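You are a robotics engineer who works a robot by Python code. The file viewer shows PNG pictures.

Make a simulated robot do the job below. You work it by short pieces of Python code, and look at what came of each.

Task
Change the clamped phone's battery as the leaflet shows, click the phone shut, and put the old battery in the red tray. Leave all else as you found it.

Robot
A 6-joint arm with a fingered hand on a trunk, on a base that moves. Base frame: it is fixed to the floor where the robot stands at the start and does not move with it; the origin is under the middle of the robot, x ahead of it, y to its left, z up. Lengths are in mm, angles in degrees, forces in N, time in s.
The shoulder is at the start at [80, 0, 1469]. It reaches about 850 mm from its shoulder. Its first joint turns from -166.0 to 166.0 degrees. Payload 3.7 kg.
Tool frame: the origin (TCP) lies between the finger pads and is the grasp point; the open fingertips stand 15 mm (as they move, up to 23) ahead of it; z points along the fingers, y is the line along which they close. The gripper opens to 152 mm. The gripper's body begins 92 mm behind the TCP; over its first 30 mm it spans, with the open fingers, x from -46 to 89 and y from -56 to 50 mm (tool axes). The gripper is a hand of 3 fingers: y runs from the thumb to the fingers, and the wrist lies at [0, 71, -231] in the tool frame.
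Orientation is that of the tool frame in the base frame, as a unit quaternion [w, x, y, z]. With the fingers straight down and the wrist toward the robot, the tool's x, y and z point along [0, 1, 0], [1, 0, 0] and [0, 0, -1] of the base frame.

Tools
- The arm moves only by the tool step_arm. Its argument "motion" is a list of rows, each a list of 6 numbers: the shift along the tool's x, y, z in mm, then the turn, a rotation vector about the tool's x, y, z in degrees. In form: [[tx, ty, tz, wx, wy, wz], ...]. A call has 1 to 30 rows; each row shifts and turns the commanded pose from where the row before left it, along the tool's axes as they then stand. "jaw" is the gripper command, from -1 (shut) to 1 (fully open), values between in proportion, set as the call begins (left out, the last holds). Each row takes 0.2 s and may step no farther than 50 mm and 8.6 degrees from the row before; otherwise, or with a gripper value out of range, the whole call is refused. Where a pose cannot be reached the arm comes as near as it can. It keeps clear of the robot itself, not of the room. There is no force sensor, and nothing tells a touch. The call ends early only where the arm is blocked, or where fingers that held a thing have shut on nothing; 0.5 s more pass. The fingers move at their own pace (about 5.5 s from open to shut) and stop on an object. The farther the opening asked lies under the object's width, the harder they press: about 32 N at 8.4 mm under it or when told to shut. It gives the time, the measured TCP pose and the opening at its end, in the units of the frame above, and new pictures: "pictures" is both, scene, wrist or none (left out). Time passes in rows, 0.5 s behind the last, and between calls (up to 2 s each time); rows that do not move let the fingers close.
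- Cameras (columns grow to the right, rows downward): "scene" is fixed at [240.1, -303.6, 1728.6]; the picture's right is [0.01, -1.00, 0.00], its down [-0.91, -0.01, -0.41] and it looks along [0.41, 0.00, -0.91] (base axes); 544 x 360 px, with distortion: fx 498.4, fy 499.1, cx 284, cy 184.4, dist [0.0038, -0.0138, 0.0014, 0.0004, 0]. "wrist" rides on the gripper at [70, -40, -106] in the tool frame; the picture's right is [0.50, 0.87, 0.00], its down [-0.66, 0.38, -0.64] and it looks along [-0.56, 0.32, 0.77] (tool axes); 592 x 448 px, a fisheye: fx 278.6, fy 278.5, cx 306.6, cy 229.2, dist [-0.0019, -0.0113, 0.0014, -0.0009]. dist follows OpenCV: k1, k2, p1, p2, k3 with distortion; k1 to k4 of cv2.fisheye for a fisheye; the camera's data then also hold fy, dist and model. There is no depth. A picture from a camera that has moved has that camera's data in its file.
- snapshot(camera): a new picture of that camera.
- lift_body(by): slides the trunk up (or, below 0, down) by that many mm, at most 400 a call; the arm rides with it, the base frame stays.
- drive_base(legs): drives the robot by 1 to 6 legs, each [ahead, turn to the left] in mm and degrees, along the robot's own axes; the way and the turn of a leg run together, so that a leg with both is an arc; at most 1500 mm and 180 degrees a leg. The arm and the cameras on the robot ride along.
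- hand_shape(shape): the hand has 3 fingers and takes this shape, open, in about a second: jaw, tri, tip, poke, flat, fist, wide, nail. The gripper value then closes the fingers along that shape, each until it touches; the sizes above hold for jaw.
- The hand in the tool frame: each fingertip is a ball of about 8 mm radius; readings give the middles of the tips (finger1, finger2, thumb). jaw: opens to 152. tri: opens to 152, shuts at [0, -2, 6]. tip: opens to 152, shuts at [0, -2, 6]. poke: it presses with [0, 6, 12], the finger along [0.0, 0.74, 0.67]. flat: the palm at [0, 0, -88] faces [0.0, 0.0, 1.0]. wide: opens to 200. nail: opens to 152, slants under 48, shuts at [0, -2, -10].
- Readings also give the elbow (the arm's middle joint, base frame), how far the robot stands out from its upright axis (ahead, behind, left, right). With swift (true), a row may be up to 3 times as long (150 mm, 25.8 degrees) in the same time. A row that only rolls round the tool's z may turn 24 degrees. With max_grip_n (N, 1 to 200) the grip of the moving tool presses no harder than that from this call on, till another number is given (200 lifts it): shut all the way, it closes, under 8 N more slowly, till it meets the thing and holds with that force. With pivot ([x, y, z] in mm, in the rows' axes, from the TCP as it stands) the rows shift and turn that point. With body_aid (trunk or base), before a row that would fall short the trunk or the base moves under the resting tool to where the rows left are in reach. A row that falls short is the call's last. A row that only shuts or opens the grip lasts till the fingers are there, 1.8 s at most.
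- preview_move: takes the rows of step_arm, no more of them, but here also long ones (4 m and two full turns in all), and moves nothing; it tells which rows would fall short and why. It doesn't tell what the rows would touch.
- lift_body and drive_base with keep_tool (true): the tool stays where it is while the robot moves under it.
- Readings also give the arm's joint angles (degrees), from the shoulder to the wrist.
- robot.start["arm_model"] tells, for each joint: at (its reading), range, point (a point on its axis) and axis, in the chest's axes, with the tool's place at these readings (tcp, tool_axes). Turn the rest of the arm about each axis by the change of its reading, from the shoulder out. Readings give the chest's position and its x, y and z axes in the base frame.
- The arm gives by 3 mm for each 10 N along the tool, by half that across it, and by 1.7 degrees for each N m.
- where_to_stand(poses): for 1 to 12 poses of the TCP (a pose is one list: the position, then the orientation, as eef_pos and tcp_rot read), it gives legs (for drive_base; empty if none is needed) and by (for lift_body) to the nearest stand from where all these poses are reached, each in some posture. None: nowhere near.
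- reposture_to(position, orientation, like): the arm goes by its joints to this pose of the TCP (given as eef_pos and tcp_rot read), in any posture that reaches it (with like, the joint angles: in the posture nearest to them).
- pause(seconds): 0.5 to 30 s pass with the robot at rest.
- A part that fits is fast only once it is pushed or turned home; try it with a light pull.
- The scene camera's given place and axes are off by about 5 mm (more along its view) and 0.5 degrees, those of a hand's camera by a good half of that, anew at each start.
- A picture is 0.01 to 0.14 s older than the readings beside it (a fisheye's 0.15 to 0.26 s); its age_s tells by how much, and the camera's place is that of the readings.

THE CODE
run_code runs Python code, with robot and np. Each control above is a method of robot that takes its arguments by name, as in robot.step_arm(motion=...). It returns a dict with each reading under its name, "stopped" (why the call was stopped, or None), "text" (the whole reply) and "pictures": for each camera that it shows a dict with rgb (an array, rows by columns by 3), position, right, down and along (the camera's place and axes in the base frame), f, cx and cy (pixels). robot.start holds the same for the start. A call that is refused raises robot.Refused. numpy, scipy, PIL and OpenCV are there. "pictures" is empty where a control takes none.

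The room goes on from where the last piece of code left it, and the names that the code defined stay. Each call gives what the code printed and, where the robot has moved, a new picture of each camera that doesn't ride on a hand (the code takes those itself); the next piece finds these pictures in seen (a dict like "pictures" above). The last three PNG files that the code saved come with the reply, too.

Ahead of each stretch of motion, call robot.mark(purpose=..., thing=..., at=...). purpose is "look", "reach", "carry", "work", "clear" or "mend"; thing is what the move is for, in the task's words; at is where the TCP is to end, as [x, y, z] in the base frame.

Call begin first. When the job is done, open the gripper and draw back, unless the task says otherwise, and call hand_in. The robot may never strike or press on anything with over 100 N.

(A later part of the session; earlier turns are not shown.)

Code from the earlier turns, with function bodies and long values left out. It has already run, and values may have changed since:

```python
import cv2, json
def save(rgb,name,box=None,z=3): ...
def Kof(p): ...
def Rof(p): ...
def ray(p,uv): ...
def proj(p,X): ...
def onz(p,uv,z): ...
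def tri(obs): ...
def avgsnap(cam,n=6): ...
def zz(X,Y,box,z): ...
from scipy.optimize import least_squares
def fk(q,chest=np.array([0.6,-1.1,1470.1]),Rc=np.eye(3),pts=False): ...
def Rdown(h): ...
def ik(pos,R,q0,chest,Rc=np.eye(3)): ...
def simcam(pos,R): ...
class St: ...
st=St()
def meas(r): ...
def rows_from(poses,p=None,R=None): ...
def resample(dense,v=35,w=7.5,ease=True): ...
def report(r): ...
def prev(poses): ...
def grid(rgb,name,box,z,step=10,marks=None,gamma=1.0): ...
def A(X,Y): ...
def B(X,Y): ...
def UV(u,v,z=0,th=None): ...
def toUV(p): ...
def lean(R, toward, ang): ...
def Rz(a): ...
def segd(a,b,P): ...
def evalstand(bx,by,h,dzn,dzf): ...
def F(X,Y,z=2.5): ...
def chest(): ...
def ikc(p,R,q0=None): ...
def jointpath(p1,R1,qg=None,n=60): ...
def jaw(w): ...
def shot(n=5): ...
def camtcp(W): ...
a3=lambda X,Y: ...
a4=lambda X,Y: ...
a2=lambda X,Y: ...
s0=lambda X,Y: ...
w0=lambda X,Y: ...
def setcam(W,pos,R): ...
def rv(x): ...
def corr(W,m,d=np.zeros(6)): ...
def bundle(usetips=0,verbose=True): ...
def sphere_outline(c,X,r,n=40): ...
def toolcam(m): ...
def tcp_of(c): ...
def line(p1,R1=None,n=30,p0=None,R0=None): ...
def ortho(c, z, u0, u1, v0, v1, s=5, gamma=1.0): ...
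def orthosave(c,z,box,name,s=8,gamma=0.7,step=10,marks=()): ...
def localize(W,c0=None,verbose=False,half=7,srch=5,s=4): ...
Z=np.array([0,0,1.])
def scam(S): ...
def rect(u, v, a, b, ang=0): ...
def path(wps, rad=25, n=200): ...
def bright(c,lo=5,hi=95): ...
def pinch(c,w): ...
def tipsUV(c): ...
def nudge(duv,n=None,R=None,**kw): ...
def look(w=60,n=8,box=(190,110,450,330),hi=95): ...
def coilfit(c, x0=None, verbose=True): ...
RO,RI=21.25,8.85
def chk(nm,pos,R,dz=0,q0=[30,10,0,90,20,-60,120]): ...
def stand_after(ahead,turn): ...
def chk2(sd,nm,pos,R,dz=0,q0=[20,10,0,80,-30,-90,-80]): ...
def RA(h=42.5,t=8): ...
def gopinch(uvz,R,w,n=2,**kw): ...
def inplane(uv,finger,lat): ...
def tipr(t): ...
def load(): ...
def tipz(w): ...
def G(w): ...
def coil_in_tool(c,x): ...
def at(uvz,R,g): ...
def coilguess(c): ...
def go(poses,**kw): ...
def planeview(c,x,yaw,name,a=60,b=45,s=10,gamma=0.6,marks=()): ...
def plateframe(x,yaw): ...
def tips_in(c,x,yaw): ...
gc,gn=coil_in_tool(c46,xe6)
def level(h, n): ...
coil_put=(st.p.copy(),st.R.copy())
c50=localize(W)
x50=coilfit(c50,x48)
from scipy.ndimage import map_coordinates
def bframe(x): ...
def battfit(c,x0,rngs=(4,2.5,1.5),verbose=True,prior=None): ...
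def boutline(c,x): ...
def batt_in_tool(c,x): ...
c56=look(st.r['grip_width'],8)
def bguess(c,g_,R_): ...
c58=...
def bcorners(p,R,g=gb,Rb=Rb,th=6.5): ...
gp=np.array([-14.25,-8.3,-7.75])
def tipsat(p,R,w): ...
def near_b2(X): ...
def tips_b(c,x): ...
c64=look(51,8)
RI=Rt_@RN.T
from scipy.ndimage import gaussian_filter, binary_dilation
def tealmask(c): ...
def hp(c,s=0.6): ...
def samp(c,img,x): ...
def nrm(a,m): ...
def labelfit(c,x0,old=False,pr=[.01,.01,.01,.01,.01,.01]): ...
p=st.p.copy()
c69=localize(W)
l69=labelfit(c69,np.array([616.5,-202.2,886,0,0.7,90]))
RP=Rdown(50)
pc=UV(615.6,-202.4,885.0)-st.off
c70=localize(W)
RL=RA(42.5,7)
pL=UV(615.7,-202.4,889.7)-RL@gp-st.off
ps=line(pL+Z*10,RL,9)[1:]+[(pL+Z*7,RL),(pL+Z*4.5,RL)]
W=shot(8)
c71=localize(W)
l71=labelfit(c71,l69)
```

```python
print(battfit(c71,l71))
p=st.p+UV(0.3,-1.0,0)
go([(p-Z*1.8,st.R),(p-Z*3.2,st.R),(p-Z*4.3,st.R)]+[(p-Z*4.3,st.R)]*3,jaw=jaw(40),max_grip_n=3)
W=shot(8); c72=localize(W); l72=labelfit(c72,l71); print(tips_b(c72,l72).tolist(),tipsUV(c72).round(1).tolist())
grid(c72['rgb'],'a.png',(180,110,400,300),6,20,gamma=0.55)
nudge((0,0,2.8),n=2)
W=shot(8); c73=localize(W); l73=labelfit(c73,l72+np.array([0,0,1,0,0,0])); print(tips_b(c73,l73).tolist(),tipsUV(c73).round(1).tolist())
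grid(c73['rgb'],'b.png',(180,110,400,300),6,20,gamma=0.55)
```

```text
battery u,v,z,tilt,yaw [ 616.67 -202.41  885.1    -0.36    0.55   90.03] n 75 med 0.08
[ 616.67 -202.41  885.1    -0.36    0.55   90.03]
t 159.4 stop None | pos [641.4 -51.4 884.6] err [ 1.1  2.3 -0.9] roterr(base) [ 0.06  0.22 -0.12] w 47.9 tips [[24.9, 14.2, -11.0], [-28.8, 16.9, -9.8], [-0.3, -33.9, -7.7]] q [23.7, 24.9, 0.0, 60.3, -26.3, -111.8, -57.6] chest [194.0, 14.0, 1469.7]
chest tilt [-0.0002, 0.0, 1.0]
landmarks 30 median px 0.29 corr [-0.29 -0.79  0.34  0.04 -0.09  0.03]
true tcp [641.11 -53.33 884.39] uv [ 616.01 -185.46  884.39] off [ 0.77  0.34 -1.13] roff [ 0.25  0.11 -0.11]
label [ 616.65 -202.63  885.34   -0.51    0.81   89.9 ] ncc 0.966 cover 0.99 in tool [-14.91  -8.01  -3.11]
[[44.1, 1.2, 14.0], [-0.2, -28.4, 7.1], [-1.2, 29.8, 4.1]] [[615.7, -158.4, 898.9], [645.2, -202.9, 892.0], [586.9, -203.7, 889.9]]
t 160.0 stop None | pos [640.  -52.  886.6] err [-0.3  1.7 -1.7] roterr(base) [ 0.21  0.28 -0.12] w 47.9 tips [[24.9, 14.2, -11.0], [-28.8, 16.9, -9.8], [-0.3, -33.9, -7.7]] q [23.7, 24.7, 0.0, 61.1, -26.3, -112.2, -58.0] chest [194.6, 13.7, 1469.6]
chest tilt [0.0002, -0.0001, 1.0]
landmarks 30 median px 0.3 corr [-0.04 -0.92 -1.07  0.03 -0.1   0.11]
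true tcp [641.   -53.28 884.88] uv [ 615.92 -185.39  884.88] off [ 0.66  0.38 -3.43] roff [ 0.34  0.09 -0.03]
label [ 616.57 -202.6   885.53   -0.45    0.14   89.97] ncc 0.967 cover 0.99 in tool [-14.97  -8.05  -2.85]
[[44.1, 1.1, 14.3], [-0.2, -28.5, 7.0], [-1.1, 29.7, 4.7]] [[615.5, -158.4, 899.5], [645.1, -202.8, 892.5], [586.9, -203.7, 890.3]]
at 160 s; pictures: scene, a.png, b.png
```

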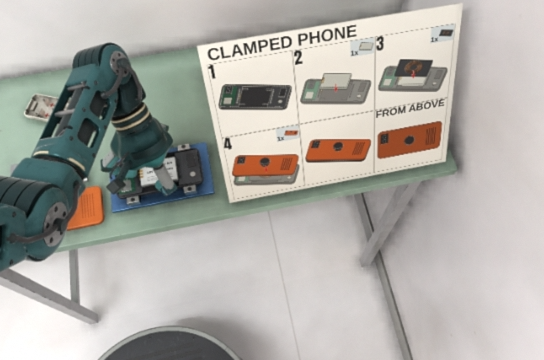

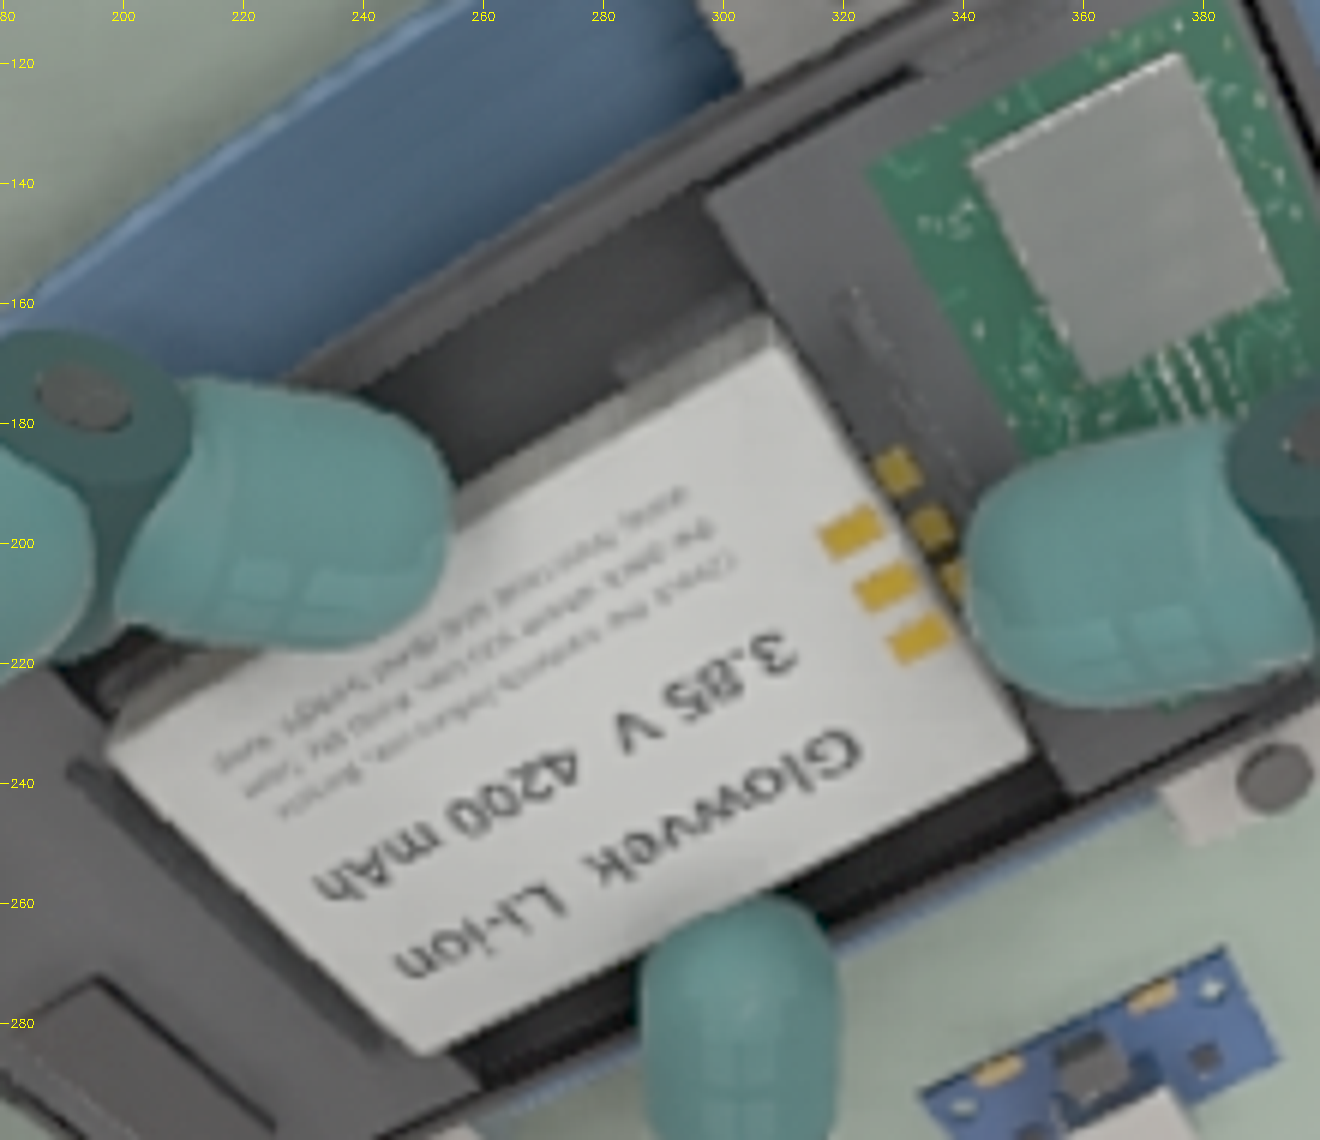

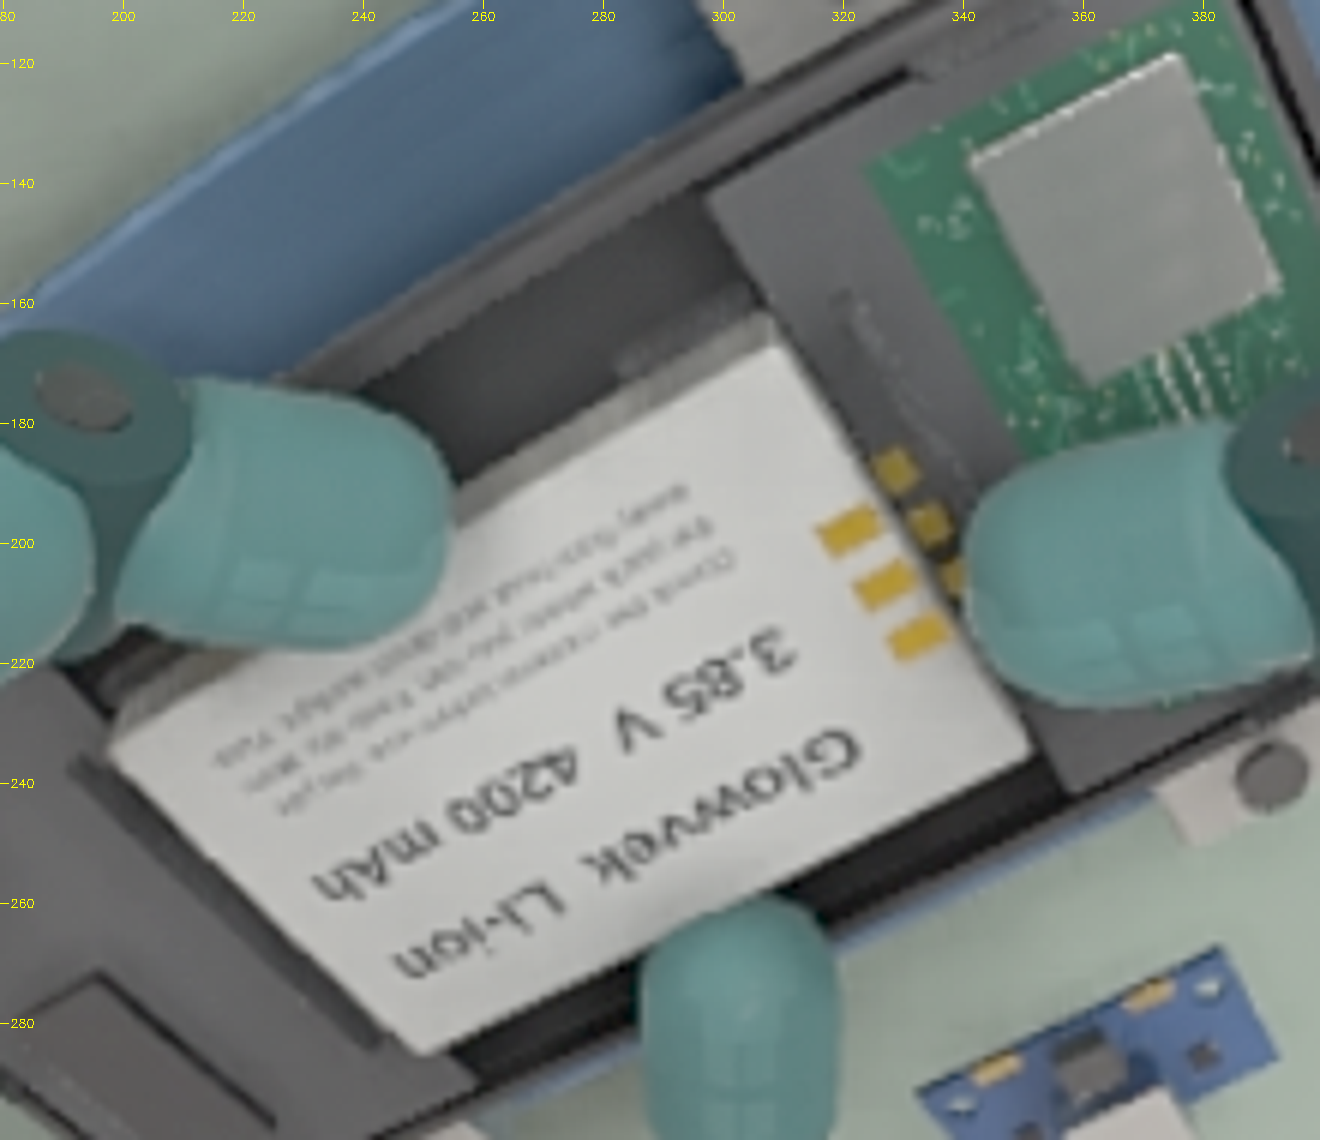

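```python
S3=scam(avgsnap('scene',16))
src=np.float32([[197,45],[463,4],[446,162],[230,203]]); dst=np.float32([[0,0],[1500,0],[1500,950],[0,950]])
Hh=cv2.getPerspectiveTransform(src,dst); im=cv2.warpPerspective(np.clip(S3['rgb'],0,255).astype(np.uint8),Hh,(1500,950),flags=cv2.INTER_CUBIC)
from PIL import Image; Image.fromarray(im).save('a.png')
for nm in ('c51','c52','c53','c54'):
    if nm in globals(): print(nm); labelfit(globals()[nm],np.array([616.4,-202.2,885.3,-0.4,0.9,90]),old=True,pr=[.01,.01,.01,.3,.3,.01]); print(globals()[nm]['r']['fingertips'],globals()[nm]['r']['chest axes'][2])
```

```text
c51
label [ 616.26 -202.4   885.16   -0.69    0.84   89.94] ncc 0.96 cover 0.45 in tool [-18.12  -9.84  10.13]
[[31.9, 18.2, -3.7], [-30.9, 18.1, -3.4], [-0.4, -36.7, -4.7]] [0.0002, -0.0001, 1.0]
c52
label [ 616.16 -202.3   885.25   -0.56    0.88   89.91] ncc 0.963 cover 0.46 in tool [-15.6   -9.25   1.75]
[[31.9, 18.2, -3.7], [-30.8, 17.4, -4.1], [-0.2, -36.6, -3.7]] [-0.0002, 0.0, 1.0]
c53
label [ 616.46 -201.79  885.91   -0.31    1.8    89.86] ncc 0.951 cover 0.33 in tool [-14.52  -7.23  -4.14]
[[13.8, 8.1, -16.8], [-28.4, 17.0, -7.7], [-0.1, -33.6, -7.8]] [0.0001, -0.0003, 1.0]
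c54
label [ 616.47 -201.79  885.9    -0.31    1.81   89.86] ncc 0.951 cover 0.33 in tool [-14.52  -7.23  -4.13]
[[13.8, 8.1, -16.8], [-28.4, 17.0, -7.7], [-0.1, -33.6, -7.8]] [0.0001, -0.0003, 1.0]
at 160 s; pictures: a.png
```

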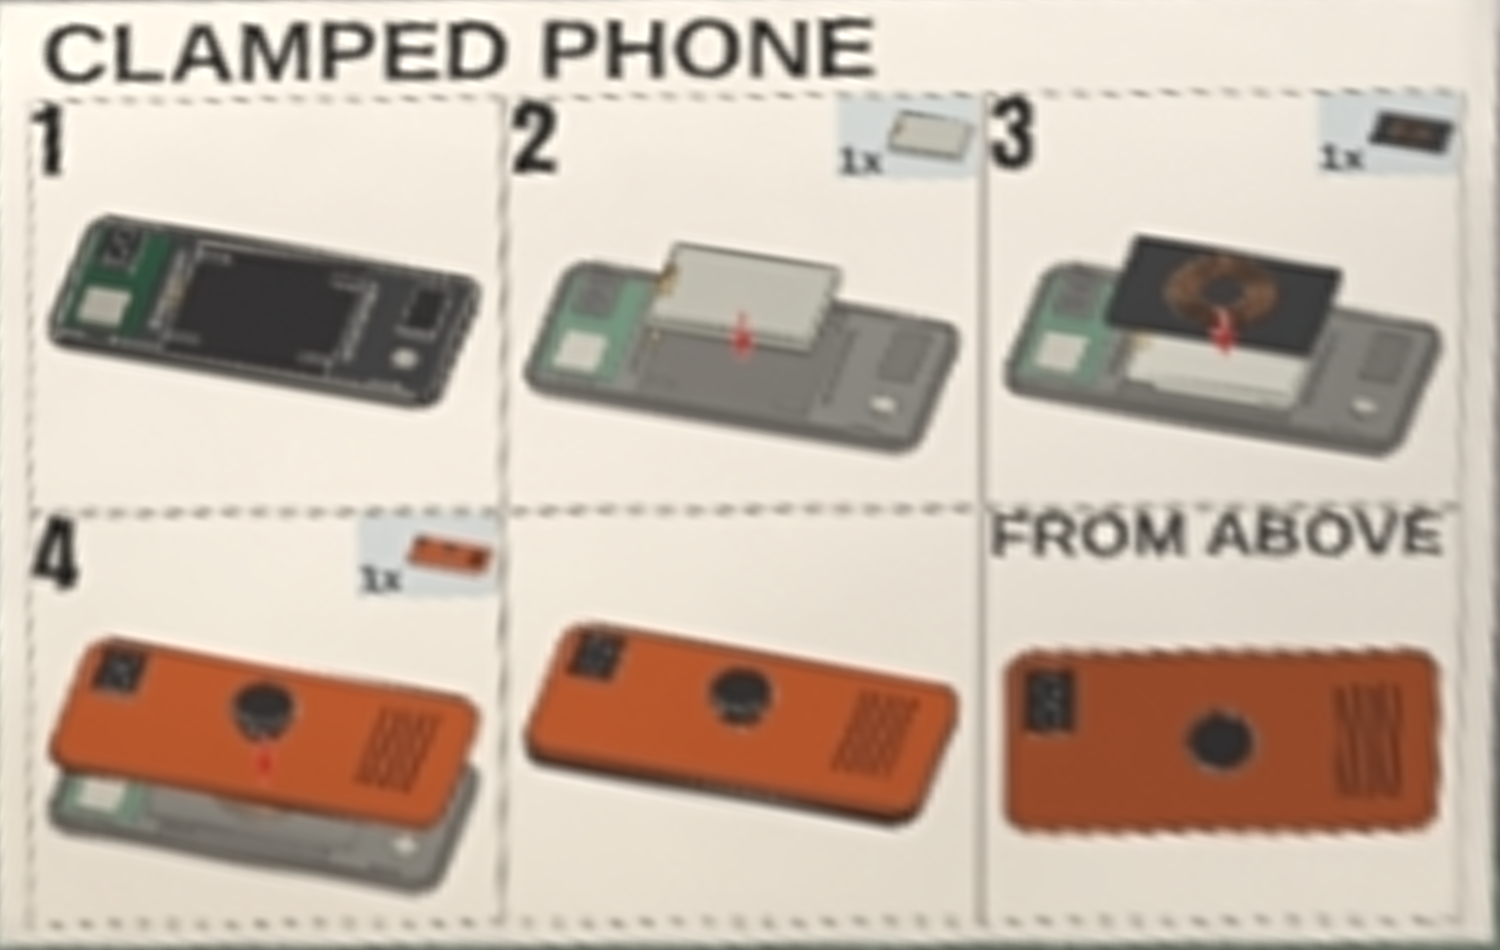

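```python
print(x50,gc,gn,coil_put, toUV(coil_put[0]))
grid(c56['rgb'],'a.png',(470,10,592,160),8,20,gamma=0.55)
grid(c64['rgb'],'b.png',(360,0,592,200),6,20,gamma=0.5)
grid(c58['rgb'],'c.png',(400,0,592,160),7,20,gamma=0.5)
```

```text
[580.81 -11.07 885.63  -0.35  -0.05] [-10.67  -5.27   4.06] [-0.02  0.01 -1.  ] (array([558.27, 115.75, 886.8 ]), array([[-0.98, -0.21,  0.02],
       [-0.21,  0.98,  0.01],
       [-0.02,  0.01, -1.  ]])) [570.13  -2.85 886.8 ]
at 160 s; pictures: a.png, b.png, c.png
```

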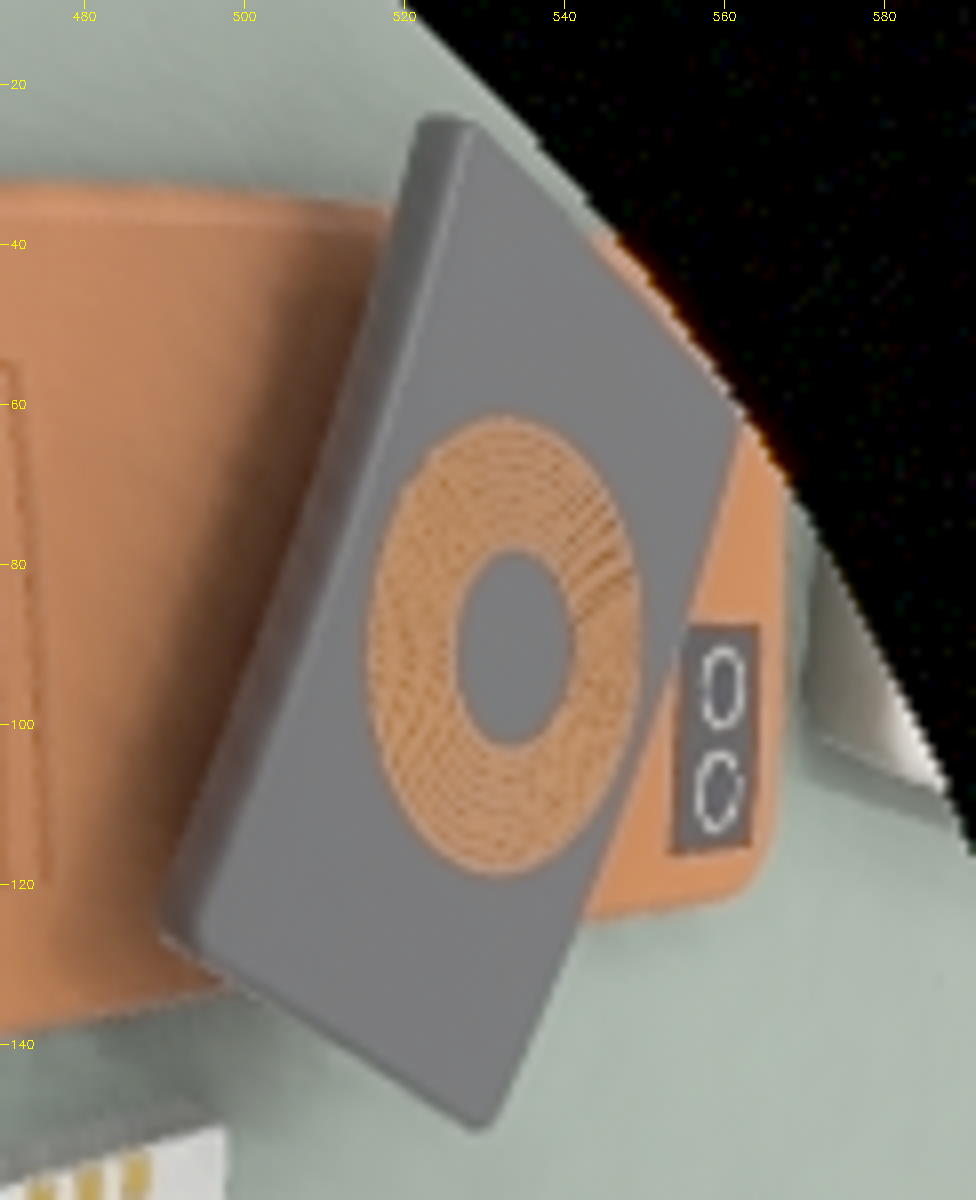

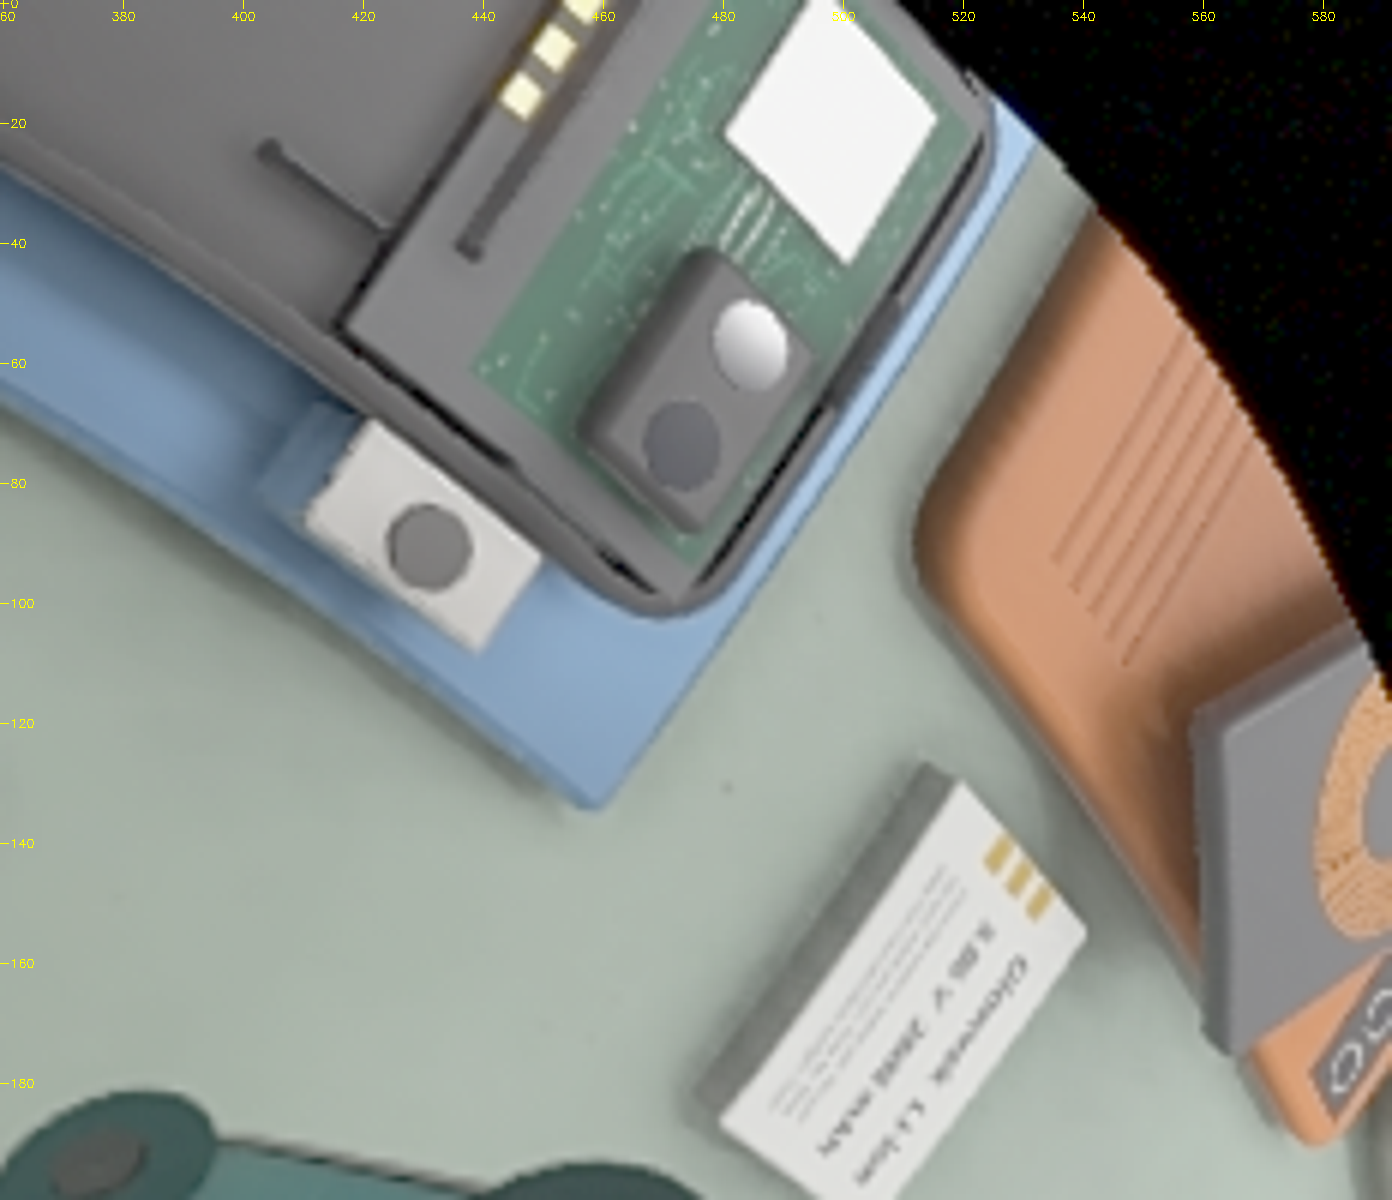

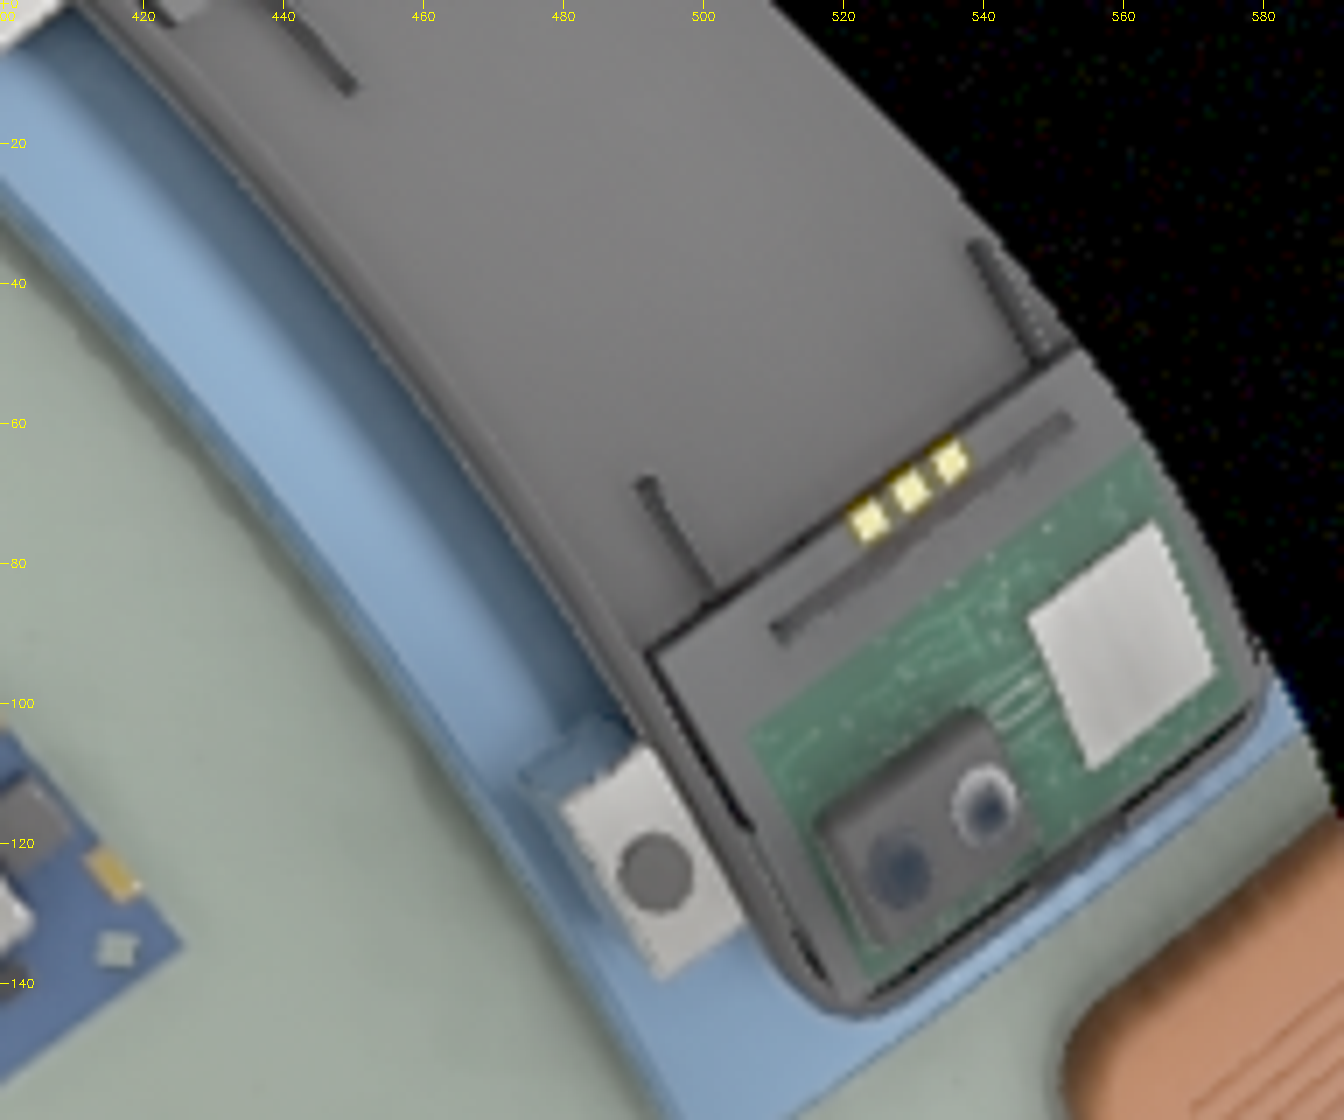

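```python
RC=RA(102,7); st.off=np.array([0.3,-1.5,0.])
gpc=G(57.3); print(gpc)
pC=UV(580.8,-11.1,887.4)-RC@gpc-st.off; u_,v_,z_=toUV(pC); print(u_,v_,z_)
p0=toUV(st.p); p=st.p.copy()
first=[(p,st.R),(p+Z*1.5,st.R),(p+Z*5,st.R),(p+Z*10,RA(45,7))]
sp,sR=st.p.copy(),st.R.copy(); st.p,st.R=first[-1]
ps=first+path([(UV(p0[0]-1,p0[1]+8,910),RA(58,7),8),(UV(u_+4,v_-25,914),RC,26),(UV(u_,v_,z_+17),RC,10)],rad=14)
st.p,st.R=sp,sR
q=st.r['joint angles']
for i,(p,R) in enumerate(ps+[(pC,RC)]):
    q,e=ikc(p,R,q); print(i,q.round(),round(e,1),tipsat(p,R,66).round().tolist())
t=robot.preview_move(motion=rows_from(ps+[(pC,RC)]))['text']; print(t)
if t.startswith('every'):
    robot.mark(purpose='reach',thing='coil plate',at=pC.round(1).tolist())
    go(ps,jaw=jaw(66)); c74=look(66,8); x74=coilfit(c74,x50); print(tips_in(c74,x74,-30)); planeview(c74,x74,-30,'c.png',marks=[rect(0,0,82.5,50.5)])
```

```text
[-15.87  -9.16  -3.69]
564.6780766665447 -0.25150287280558814 885.9731926513755
0 [  24.   24.    0.   62.  -27. -112.  -58.] 0.0 [[615.0, -145.0, 891.0], [651.0, -205.0, 884.0], [580.0, -206.0, 884.0]]
1 [  24.   24.    0.   62.  -27. -113.  -58.] 0.0 [[615.0, -145.0, 893.0], [651.0, -205.0, 885.0], [580.0, -206.0, 885.0]]
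2 [  24.   24.    0.   63.  -27. -114.  -59.] 0.0 [[615.0, -145.0, 896.0], [651.0, -205.0, 889.0], [580.0, -206.0, 889.0]]
3 [  23.   24.    0.   65.  -28. -114.  -62.] 0.0 [[613.0, -145.0, 901.0], [652.0, -204.0, 894.0], [581.0, -208.0, 894.0]]
4 [  23.   23.    0.   67.  -29. -113.  -65.] 0.0 [[610.0, -143.0, 904.0], [652.0, -199.0, 897.0], [582.0, -207.0, 897.0]]
5 [  21.   22.    0.   70.  -32. -112.  -71.] 0.0 [[605.0, -140.0, 909.0], [654.0, -191.0, 902.0], [585.0, -207.0, 902.0]]
6 [  19.   19.    0.   75.  -33. -112.  -76.] 0.0 [[597.0, -127.0, 913.0], [651.0, -173.0, 906.0], [584.0, -197.0, 906.0]]
7 [  15.   16.    0.   80.  -35. -112.  -80.] 0.0 [[585.0, -105.0, 914.0], [644.0, -144.0, 906.0], [581.0, -176.0, 906.0]]
8 [  11.   13.    0.   85.  -35. -112.  -83.] 0.0 [[574.0, -84.0, 915.0], [637.0, -116.0, 907.0], [578.0, -154.0, 907.0]]
9 [   7.   10.    0.   88.  -36. -111.  -86.] 0.0 [[563.0, -63.0, 915.0], [629.0, -87.0, 908.0], [575.0, -132.0, 908.0]]
10 [   2.    8.    0.   92.  -37. -110.  -89.] 0.0 [[552.0, -42.0, 916.0], [621.0, -58.0, 908.0], [573.0, -110.0, 908.0]]
11 [  -2.    6.    0.   95.  -37. -110.  -91.] 0.0 [[542.0, -22.0, 916.0], [612.0, -30.0, 909.0], [570.0, -87.0, 909.0]]
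12 [  -7.    4.    0.   96.  -37. -109.  -92.] 0.0 [[534.0, -5.0, 916.0], [604.0, -5.0, 908.0], [569.0, -66.0, 908.0]]
13 [  -9.    4.    0.   95.  -37. -110.  -90.] 0.0 [[531.0, 7.0, 912.0], [602.0, 7.0, 904.0], [566.0, -54.0, 904.0]]
14 [ -11.    4.    0.   94.  -37. -110.  -88.] 0.0 [[530.0, 16.0, 908.0], [601.0, 16.0, 900.0], [565.0, -45.0, 900.0]]
15 [ -11.    5.    0.   94.  -36. -110.  -87.] 0.0 [[529.0, 20.0, 906.0], [600.0, 20.0, 898.0], [564.0, -41.0, 898.0]]
16 [ -11.    5.    0.   90.  -36. -107.  -85.] 0.0 [[529.0, 20.0, 889.0], [600.0, 20.0, 881.0], [564.0, -41.0, 881.0]]
every row is in reach
fingertips at the last pose, as now bent (base frame): [[527.0, 126.0, 900.0], [579.0, 140.0, 893.0], [561.0, 85.0, 892.0]]
t 164.9 stop None | pos [552.2 117.8 905.3] err [-0.2  0.6  2.3] roterr(base) [ 0.04 -0.2  -0.05] w 66.3 tips [[35.7, 21.9, 3.8], [-35.7, 21.7, 1.7], [-0.4, -41.4, 2.7]] q [-11.5, 4.6, 0.0, 94.2, -36.5, -110.3, -87.2] chest [194.3, 13.9, 1469.7]
chest tilt [0.0001, 0.0, 1.0]
landmarks 21 median px 0.37 corr [ 0.33 -1.7  -0.52 -0.24  0.02 -0.04]
true tcp [552.39 114.83 903.77] uv [564.2   -2.53 903.77] off [ 0.   -2.33  0.79] roff [-0.33  0.02 -0.22]
pinch [581.56 -12.67 899.31] tips [[528.5, 19.6, 905.0], [599.7, 19.2, 899.5], [564.0, -43.7, 898.8]]
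Traceback (most recent call last):
  File "code93", line 15, in <module>
    go(ps,jaw=jaw(66)); c74=look(66,8); x74=coilfit(c74,x50); print(tips_in(c74,x74,-30)); planeview(c74,x74,-30,'c.png',marks=[rect(0,0,82.5,50.5)])
                                            ~~~~~~~^^^^^^^^^
  File "code28", line 14, in coilfit
    d=np.linspace(-rng,rng,41); px=proj(c,pts(x,rad+d,np.full(41,a))); v=map_coordinates(s,[px[:,1],px[:,0]],order=1)
                                                ~~~^~
ValueError: operands could not be broadcast together with shapes (3,3) (41,)
at 165 s; pictures: scene, a.png, b.png
```

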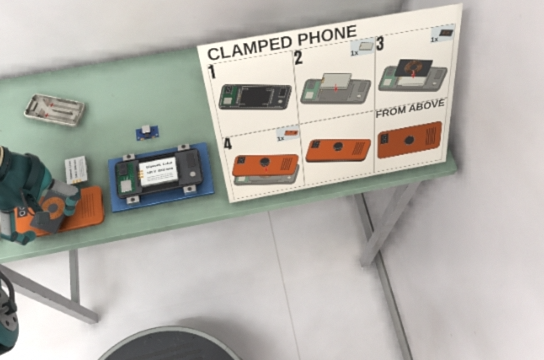

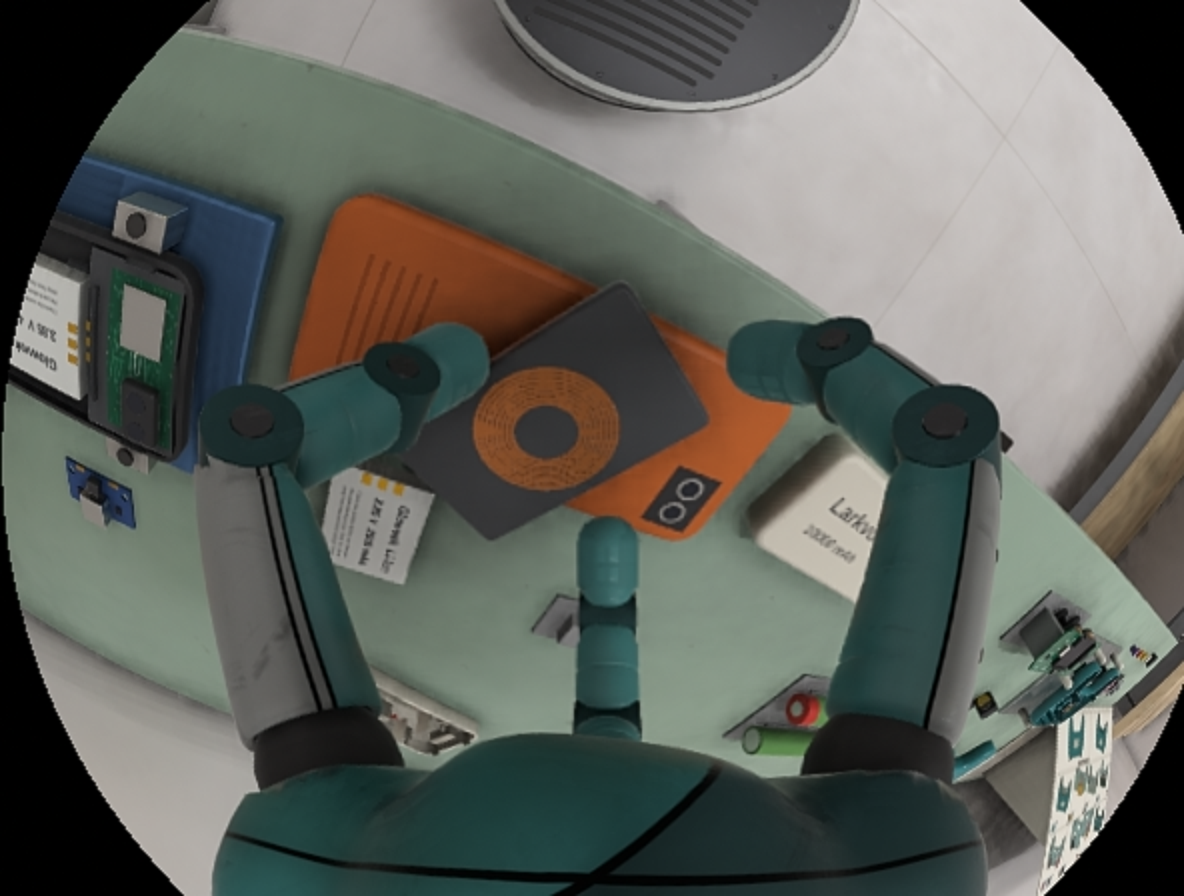

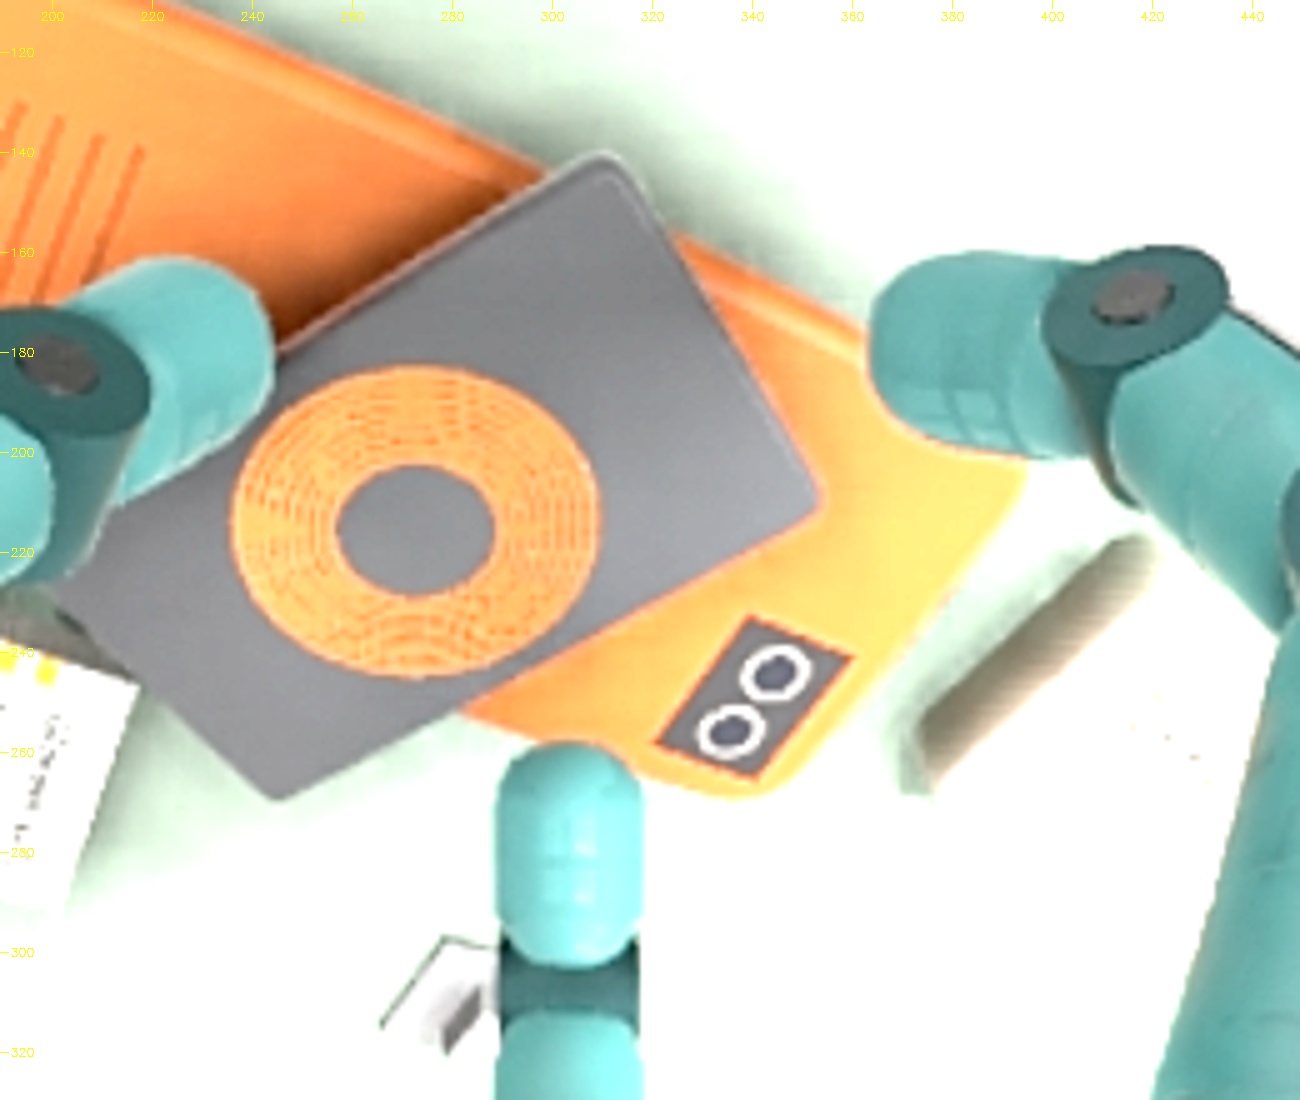

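```python
R_ins=RI
import linecache,re
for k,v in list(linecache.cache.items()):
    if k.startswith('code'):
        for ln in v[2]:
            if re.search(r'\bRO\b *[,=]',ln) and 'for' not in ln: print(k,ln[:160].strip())
print(RO)
for RI in (8.0,8.4,8.6,8.8,9.0): print(RI,end=' '); coilfit(c50,x50)
print(x50)
```

```text
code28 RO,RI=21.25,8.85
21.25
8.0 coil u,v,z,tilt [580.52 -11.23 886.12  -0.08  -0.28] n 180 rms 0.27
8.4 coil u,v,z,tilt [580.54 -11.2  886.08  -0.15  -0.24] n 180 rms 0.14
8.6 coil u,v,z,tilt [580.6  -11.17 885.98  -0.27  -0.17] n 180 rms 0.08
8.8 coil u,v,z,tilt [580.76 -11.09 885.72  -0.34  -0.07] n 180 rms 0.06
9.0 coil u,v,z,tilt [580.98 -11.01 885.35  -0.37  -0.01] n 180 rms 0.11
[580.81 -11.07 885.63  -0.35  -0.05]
at 165 s; pictures: none, as the robot has not moved
```

```python
RI=8.85
def plateedges(c,x,yaw,rng=2.5,verbose=True):
    # top edges of the plate that face away from the camera: offset and yaw
    im=np.log(c['rgb'].astype(float)+10); tm=tealmask(c)*1.; Rm,o=plateframe(x,yaw); oc=Rm.T@(c['position']-o); out=[]
    for n,h,l in (((0,1),25.25,37),((0,-1),25.25,37),((1,0),41.25,21),((-1,0),41.25,21)):
        n=np.array(n,float)
        if oc[:2]@n>h-2: continue
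        tg=np.array([-n[1],n[0]]); P=[]
        for t in np.linspace(-l,l,40):
            d=np.linspace(-rng,rng,51); q=n*(h+d[:,None])+tg*t; px=proj(c,np.c_[q,0*d]@Rm.T+o); co=[px[:,1],px[:,0]]
            if map_coordinates(tm,co,order=1).max()>0: continue
            v=gaussian_filter(map_coordinates(im@np.array([.3,.59,.11]),co,order=3),2); g=abs(np.gradient(v)); k=g.argmax()
            if 2<k<48 and abs(v[-1]-v[0])>0.15: P.append((t,d[k]))
        if len(P)<8: continue
        P=np.array(P); s=least_squares(lambda a: a[0]+a[1]*P[:,0]-P[:,1],[np.median(P[:,1]),0],loss='cauchy',f_scale=0.15)
        out.append((n,h+s.x[0],yaw-np.degrees(s.x[1]),len(P)))
        if verbose: print('  edge',n,'at',round(h+s.x[0],2),'yaw',round(yaw-np.degrees(s.x[1]),2),len(P),np.median(abs(s.fun)).round(2))
    return out
x74=coilfit(c74,x50); plateedges(c74,x74,150); print(tips_in(c74,x74,150)); planeview(c74,x74,150,'a.png',marks=[rect(0,0,82.5,50.5)])
for i in range(10,40):
    c=globals().get('c%d'%i)
    if isinstance(c,dict) and 'tcp' in c:
        h=np.degrees(np.arctan2(c['Rt'][1,1],c['Rt'][0,1])); print('c%d'%i,'head',round(h),toUV(c['tcp']).round(1),c['r']['shape'],c['r']['grip_width'],end=' ')
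        try:
            x=coilfit(c)
            if x is not None and abs(x[2]-888.6)<2: plateedges(c,x,90.3)
        except Exception as e: print(e)
```

```text
coil u,v,z,tilt [581.06 -11.16 885.18  -0.26  -0.14] n 180 rms 0.07
  edge [ 0. -1.] at 24.65 yaw 150.49 40 0.07
  edge [-1.  0.] at 40.8 yaw 152.14 25 0.13
[[ 60.8  -0.3  20.1]
 [ -1.  -35.6  14.4]
 [ -1.6  36.7  13.5]]
c10 head 122 [578.5 -11.8 865.4] nail 41.3 ring not found 0
c11 head 122 [582.  -25.  917.1] nail 40.5 coil u,v,z,tilt [ 613.26 -200.68  892.99   -2.55    1.52] n 77 rms 0.11
c12 head 109 [ 603.2 -148.6  935.2] tip 86.5 coil u,v,z,tilt [ 615.27 -202.39  888.93    0.08    0.28] n 165 rms 0.11
  edge [ 0. -1.] at 25.48 yaw 90.33 21 0.09
  edge [-1.  0.] at 41.19 yaw 89.88 40 0.1
c13 head 102 [ 614.8 -218.3  935.4] tip 79.4 coil u,v,z,tilt [ 615.2  -202.56  889.47   -0.27    0.04] n 180 rms 0.09
  edge [ 0. -1.] at 25.28 yaw 90.18 37 0.12
  edge [-1.  0.] at 41.51 yaw 89.44 40 0.13
c14 head 102 [ 615.5 -220.   907.7] tip 66.7 coil u,v,z,tilt [ 615.21 -202.61  889.22   -0.54    0.03] n 180 rms 0.07
  edge [ 0. -1.] at 25.19 yaw 89.8 36 0.11
  edge [-1.  0.] at 41.28 yaw 90.59 40 0.18
c15 head 102 [ 615.5 -221.3  901.8] tip 67.0 coil u,v,z,tilt [ 615.27 -202.6   889.02   -0.33   -0.01] n 180 rms 0.07
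  edge [ 0. -1.] at 25.21 yaw 90.14 31 0.09
  edge [-1.  0.] at 41.64 yaw 89.75 40 0.08
c16 head 102 [ 614.9 -220.8  899.7] tip 56.1 coil u,v,z,tilt [ 615.28 -202.63  889.03   -0.37   -0.32] n 171 rms 0.07
  edge [ 0. -1.] at 25.12 yaw 90.03 23 0.11
  edge [-1.  0.] at 41.63 yaw 89.35 23 0.14
c17 head 102 [ 614.  -220.8  920.8] tip 49.2 coil u,v,z,tilt [ 615.47 -202.63  888.81    0.22   -0.1 ] n 162 rms 0.1
  edge [ 0. -1.] at 25.2 yaw 90.44 37 0.11
  edge [-1.  0.] at 41.63 yaw 89.61 37 0.12
c18 head 102 [ 616.5 -219.1  900.6] tip 65.4 coil u,v,z,tilt [ 615.25 -202.58  889.1    -0.36    0.05] n 180 rms 0.05
  edge [ 0. -1.] at 25.26 yaw 90.08 28 0.07
  edge [-1.  0.] at 41.57 yaw 89.7 40 0.1
c19 head 102 [ 615.8 -219.2  898.5] tip 58.8 coil u,v,z,tilt [ 615.29 -202.62  888.89   -0.37   -0.24] n 175 rms 0.07
  edge [ 0. -1.] at 25.18 yaw 90.04 23 0.06
  edge [-1.  0.] at 41.72 yaw 89.95 31 0.06
c20 head 102 [ 615.1 -219.5  900.7] tip 58.0 coil u,v,z,tilt [ 615.19 -202.69  889.15   -0.36   -0.05] n 174 rms 0.06
  edge [ 0. -1.] at 25.16 yaw 89.99 25 0.07
  edge [-1.  0.] at 41.62 yaw 89.87 33 0.08
c21 head 102 [ 615.2 -219.5  899.8] tip 60.0 coil u,v,z,tilt [ 615.22 -202.66  889.1    -0.25   -0.01] n 180 rms 0.07
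  edge [ 0. -1.] at 25.22 yaw 90.13 23 0.1
  edge [-1.  0.] at 41.61 yaw 89.95 40 0.08
c22 head 102 [ 615.4 -219.8  899. ] tip 41.2 coil u,v,z,tilt [ 615.27 -202.7   888.82   -0.17   -0.22] n 173 rms 0.07
  edge [ 0. -1.] at 25.13 yaw 90.13 19 0.05
  edge [-1.  0.] at 41.78 yaw 89.88 11 0.08
c23 head 102 [ 615.4 -219.4  904. ] tip 37.9 coil u,v,z,tilt [ 615.37 -202.56  888.87   -0.13   -0.23] n 139 rms 0.08
  edge [ 0. -1.] at 25.06 yaw 89.86 11 0.06
  edge [-1.  0.] at 41.82 yaw 89.8 29 0.06
c24 head 102 [ 614.6 -214.1  902.6] tip 63.4 coil u,v,z,tilt [ 615.31 -202.81  888.87   -0.06    0.07] n 180 rms 0.07
  edge [ 0. -1.] at 25.18 yaw 90.21 31 0.07
c25 head 102 [ 615.1 -213.1  897.9] tip 59.1 coil u,v,z,tilt [ 615.3  -202.77  888.98   -0.13   -0.03] n 180 rms 0.06
  edge [ 0. -1.] at 25.12 yaw 90.29 22 0.1
c26 head 102 [ 615.5 -213.9  897.1] tip 56.6 coil u,v,z,tilt [ 615.26 -202.7   888.93   -0.04    0.04] n 179 rms 0.07
  edge [ 0. -1.] at 25.25 yaw 90.17 23 0.13
c27 head 103 [ 615.4 -213.3  901. ] tip 52.4 coil u,v,z,tilt [ 615.37 -202.68  888.79    0.15   -0.21] n 171 rms 0.07
  edge [ 0. -1.] at 25.12 yaw 90.44 23 0.05
c28 head 103 [ 615.4 -212.5  914.9] tip 63.5 coil u,v,z,tilt [ 615.4  -202.69  890.28   -0.16    0.22] n 180 rms 0.07
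  edge [ 0. -1.] at 25.17 yaw 90.28 36 0.1
c29 head 44 [ 615.1 -186.2  902.5] tip 61.9 coil u,v,z,tilt [ 615.83 -202.33  889.73   -0.13   -0.  ] n 180 rms 0.06
  edge [ 0. -1.] at 25.25 yaw 89.05 31 0.15
  edge [-1.  0.] at 40.87 yaw 88.27 29 0.1
c30 head 48 [ 614.1 -185.4  899. ] tip 57.8 coil u,v,z,tilt [ 616.39 -202.    889.23    0.04   -0.44] n 174 rms 0.07
  edge [ 0. -1.] at 25.3 yaw 90.89 28 0.12
  edge [-1.  0.] at 41.03 yaw 90.54 29 0.1
c31 head 48 [ 613.8 -185.8  898.9] tip 56.3 coil u,v,z,tilt [ 615.61 -202.54  888.56   -0.08   -0.31] n 171 rms 0.07
  edge [ 0. -1.] at 25.09 yaw 90.81 26 0.08
  edge [-1.  0.] at 41.11 yaw 91.25 24 0.05
c32 head 48 [ 614.2 -185.2  901.3] tip 52.8 coil u,v,z,tilt [ 615.6  -202.58  888.56    0.1    -0.3 ] n 168 rms 0.08
  edge [ 0. -1.] at 25.14 yaw 90.95 24 0.09
  edge [-1.  0.] at 41.18 yaw 90.42 20 0.09
c33 head 46 [ 614.3 -186.2  899.7] tip 61.3 coil u,v,z,tilt [ 615.63 -202.52  888.54   -0.15   -0.04] n 179 rms 0.07
  edge [ 0. -1.] at 25.27 yaw 90.68 25 0.1
  edge [-1.  0.] at 41.13 yaw 90.09 21 0.08
c34 head 46 [ 614.4 -186.4  900.1] tip 60.3 coil u,v,z,tilt [ 615.68 -202.56  888.44   -0.25   -0.18] n 180 rms 0.06
  edge [ 0. -1.] at 25.29 yaw 90.63 26 0.14
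  edge [-1.  0.] at 40.9 yaw 90.98 27 0.08
c35 head 46 [ 614.5 -184.6  899.8] tip 50.7 coil u,v,z,tilt [ 615.54 -202.45  888.66   -0.17   -0.16] n 167 rms 0.07
  edge [ 0. -1.] at 25.22 yaw 90.79 24 0.11
  edge [-1.  0.] at 40.97 yaw 89.92 29 0.07
c36 head 46 [ 614.9 -184.9  901.4] nail 59.6 coil u,v,z,tilt [ 615.6  -202.43  888.48   -0.21    0.12] n 171 rms 0.06
  edge [ 0. -1.] at 25.3 yaw 90.51 37 0.1
  edge [-1.  0.] at 41.14 yaw 90.11 26 0.05
c37 head 43 [ 615.3 -184.6  891.3] nail 59.5 coil u,v,z,tilt [ 615.72 -202.45  888.12   -0.27   -0.25] n 176 rms 0.07
  edge [ 0. -1.] at 25.24 yaw 90.69 28 0.12
  edge [-1.  0.] at 40.93 yaw 90.85 28 0.08
c38 head 43 [ 615.9 -184.9  888.6] nail 47.6 coil u,v,z,tilt [ 615.68 -202.42  888.18   -0.16   -0.28] n 175 rms 0.08
  edge [ 0. -1.] at 25.16 yaw 90.61 26 0.09
  edge [-1.  0.] at 40.94 yaw 90.73 33 0.07
c39 head 43 [ 614.5 -184.9  894.1] nail 43.9 coil u,v,z,tilt [ 614.6  -202.03  892.4    -0.57   -1.46] n 156 rms 0.08
at 165 s; pictures: a.png
```

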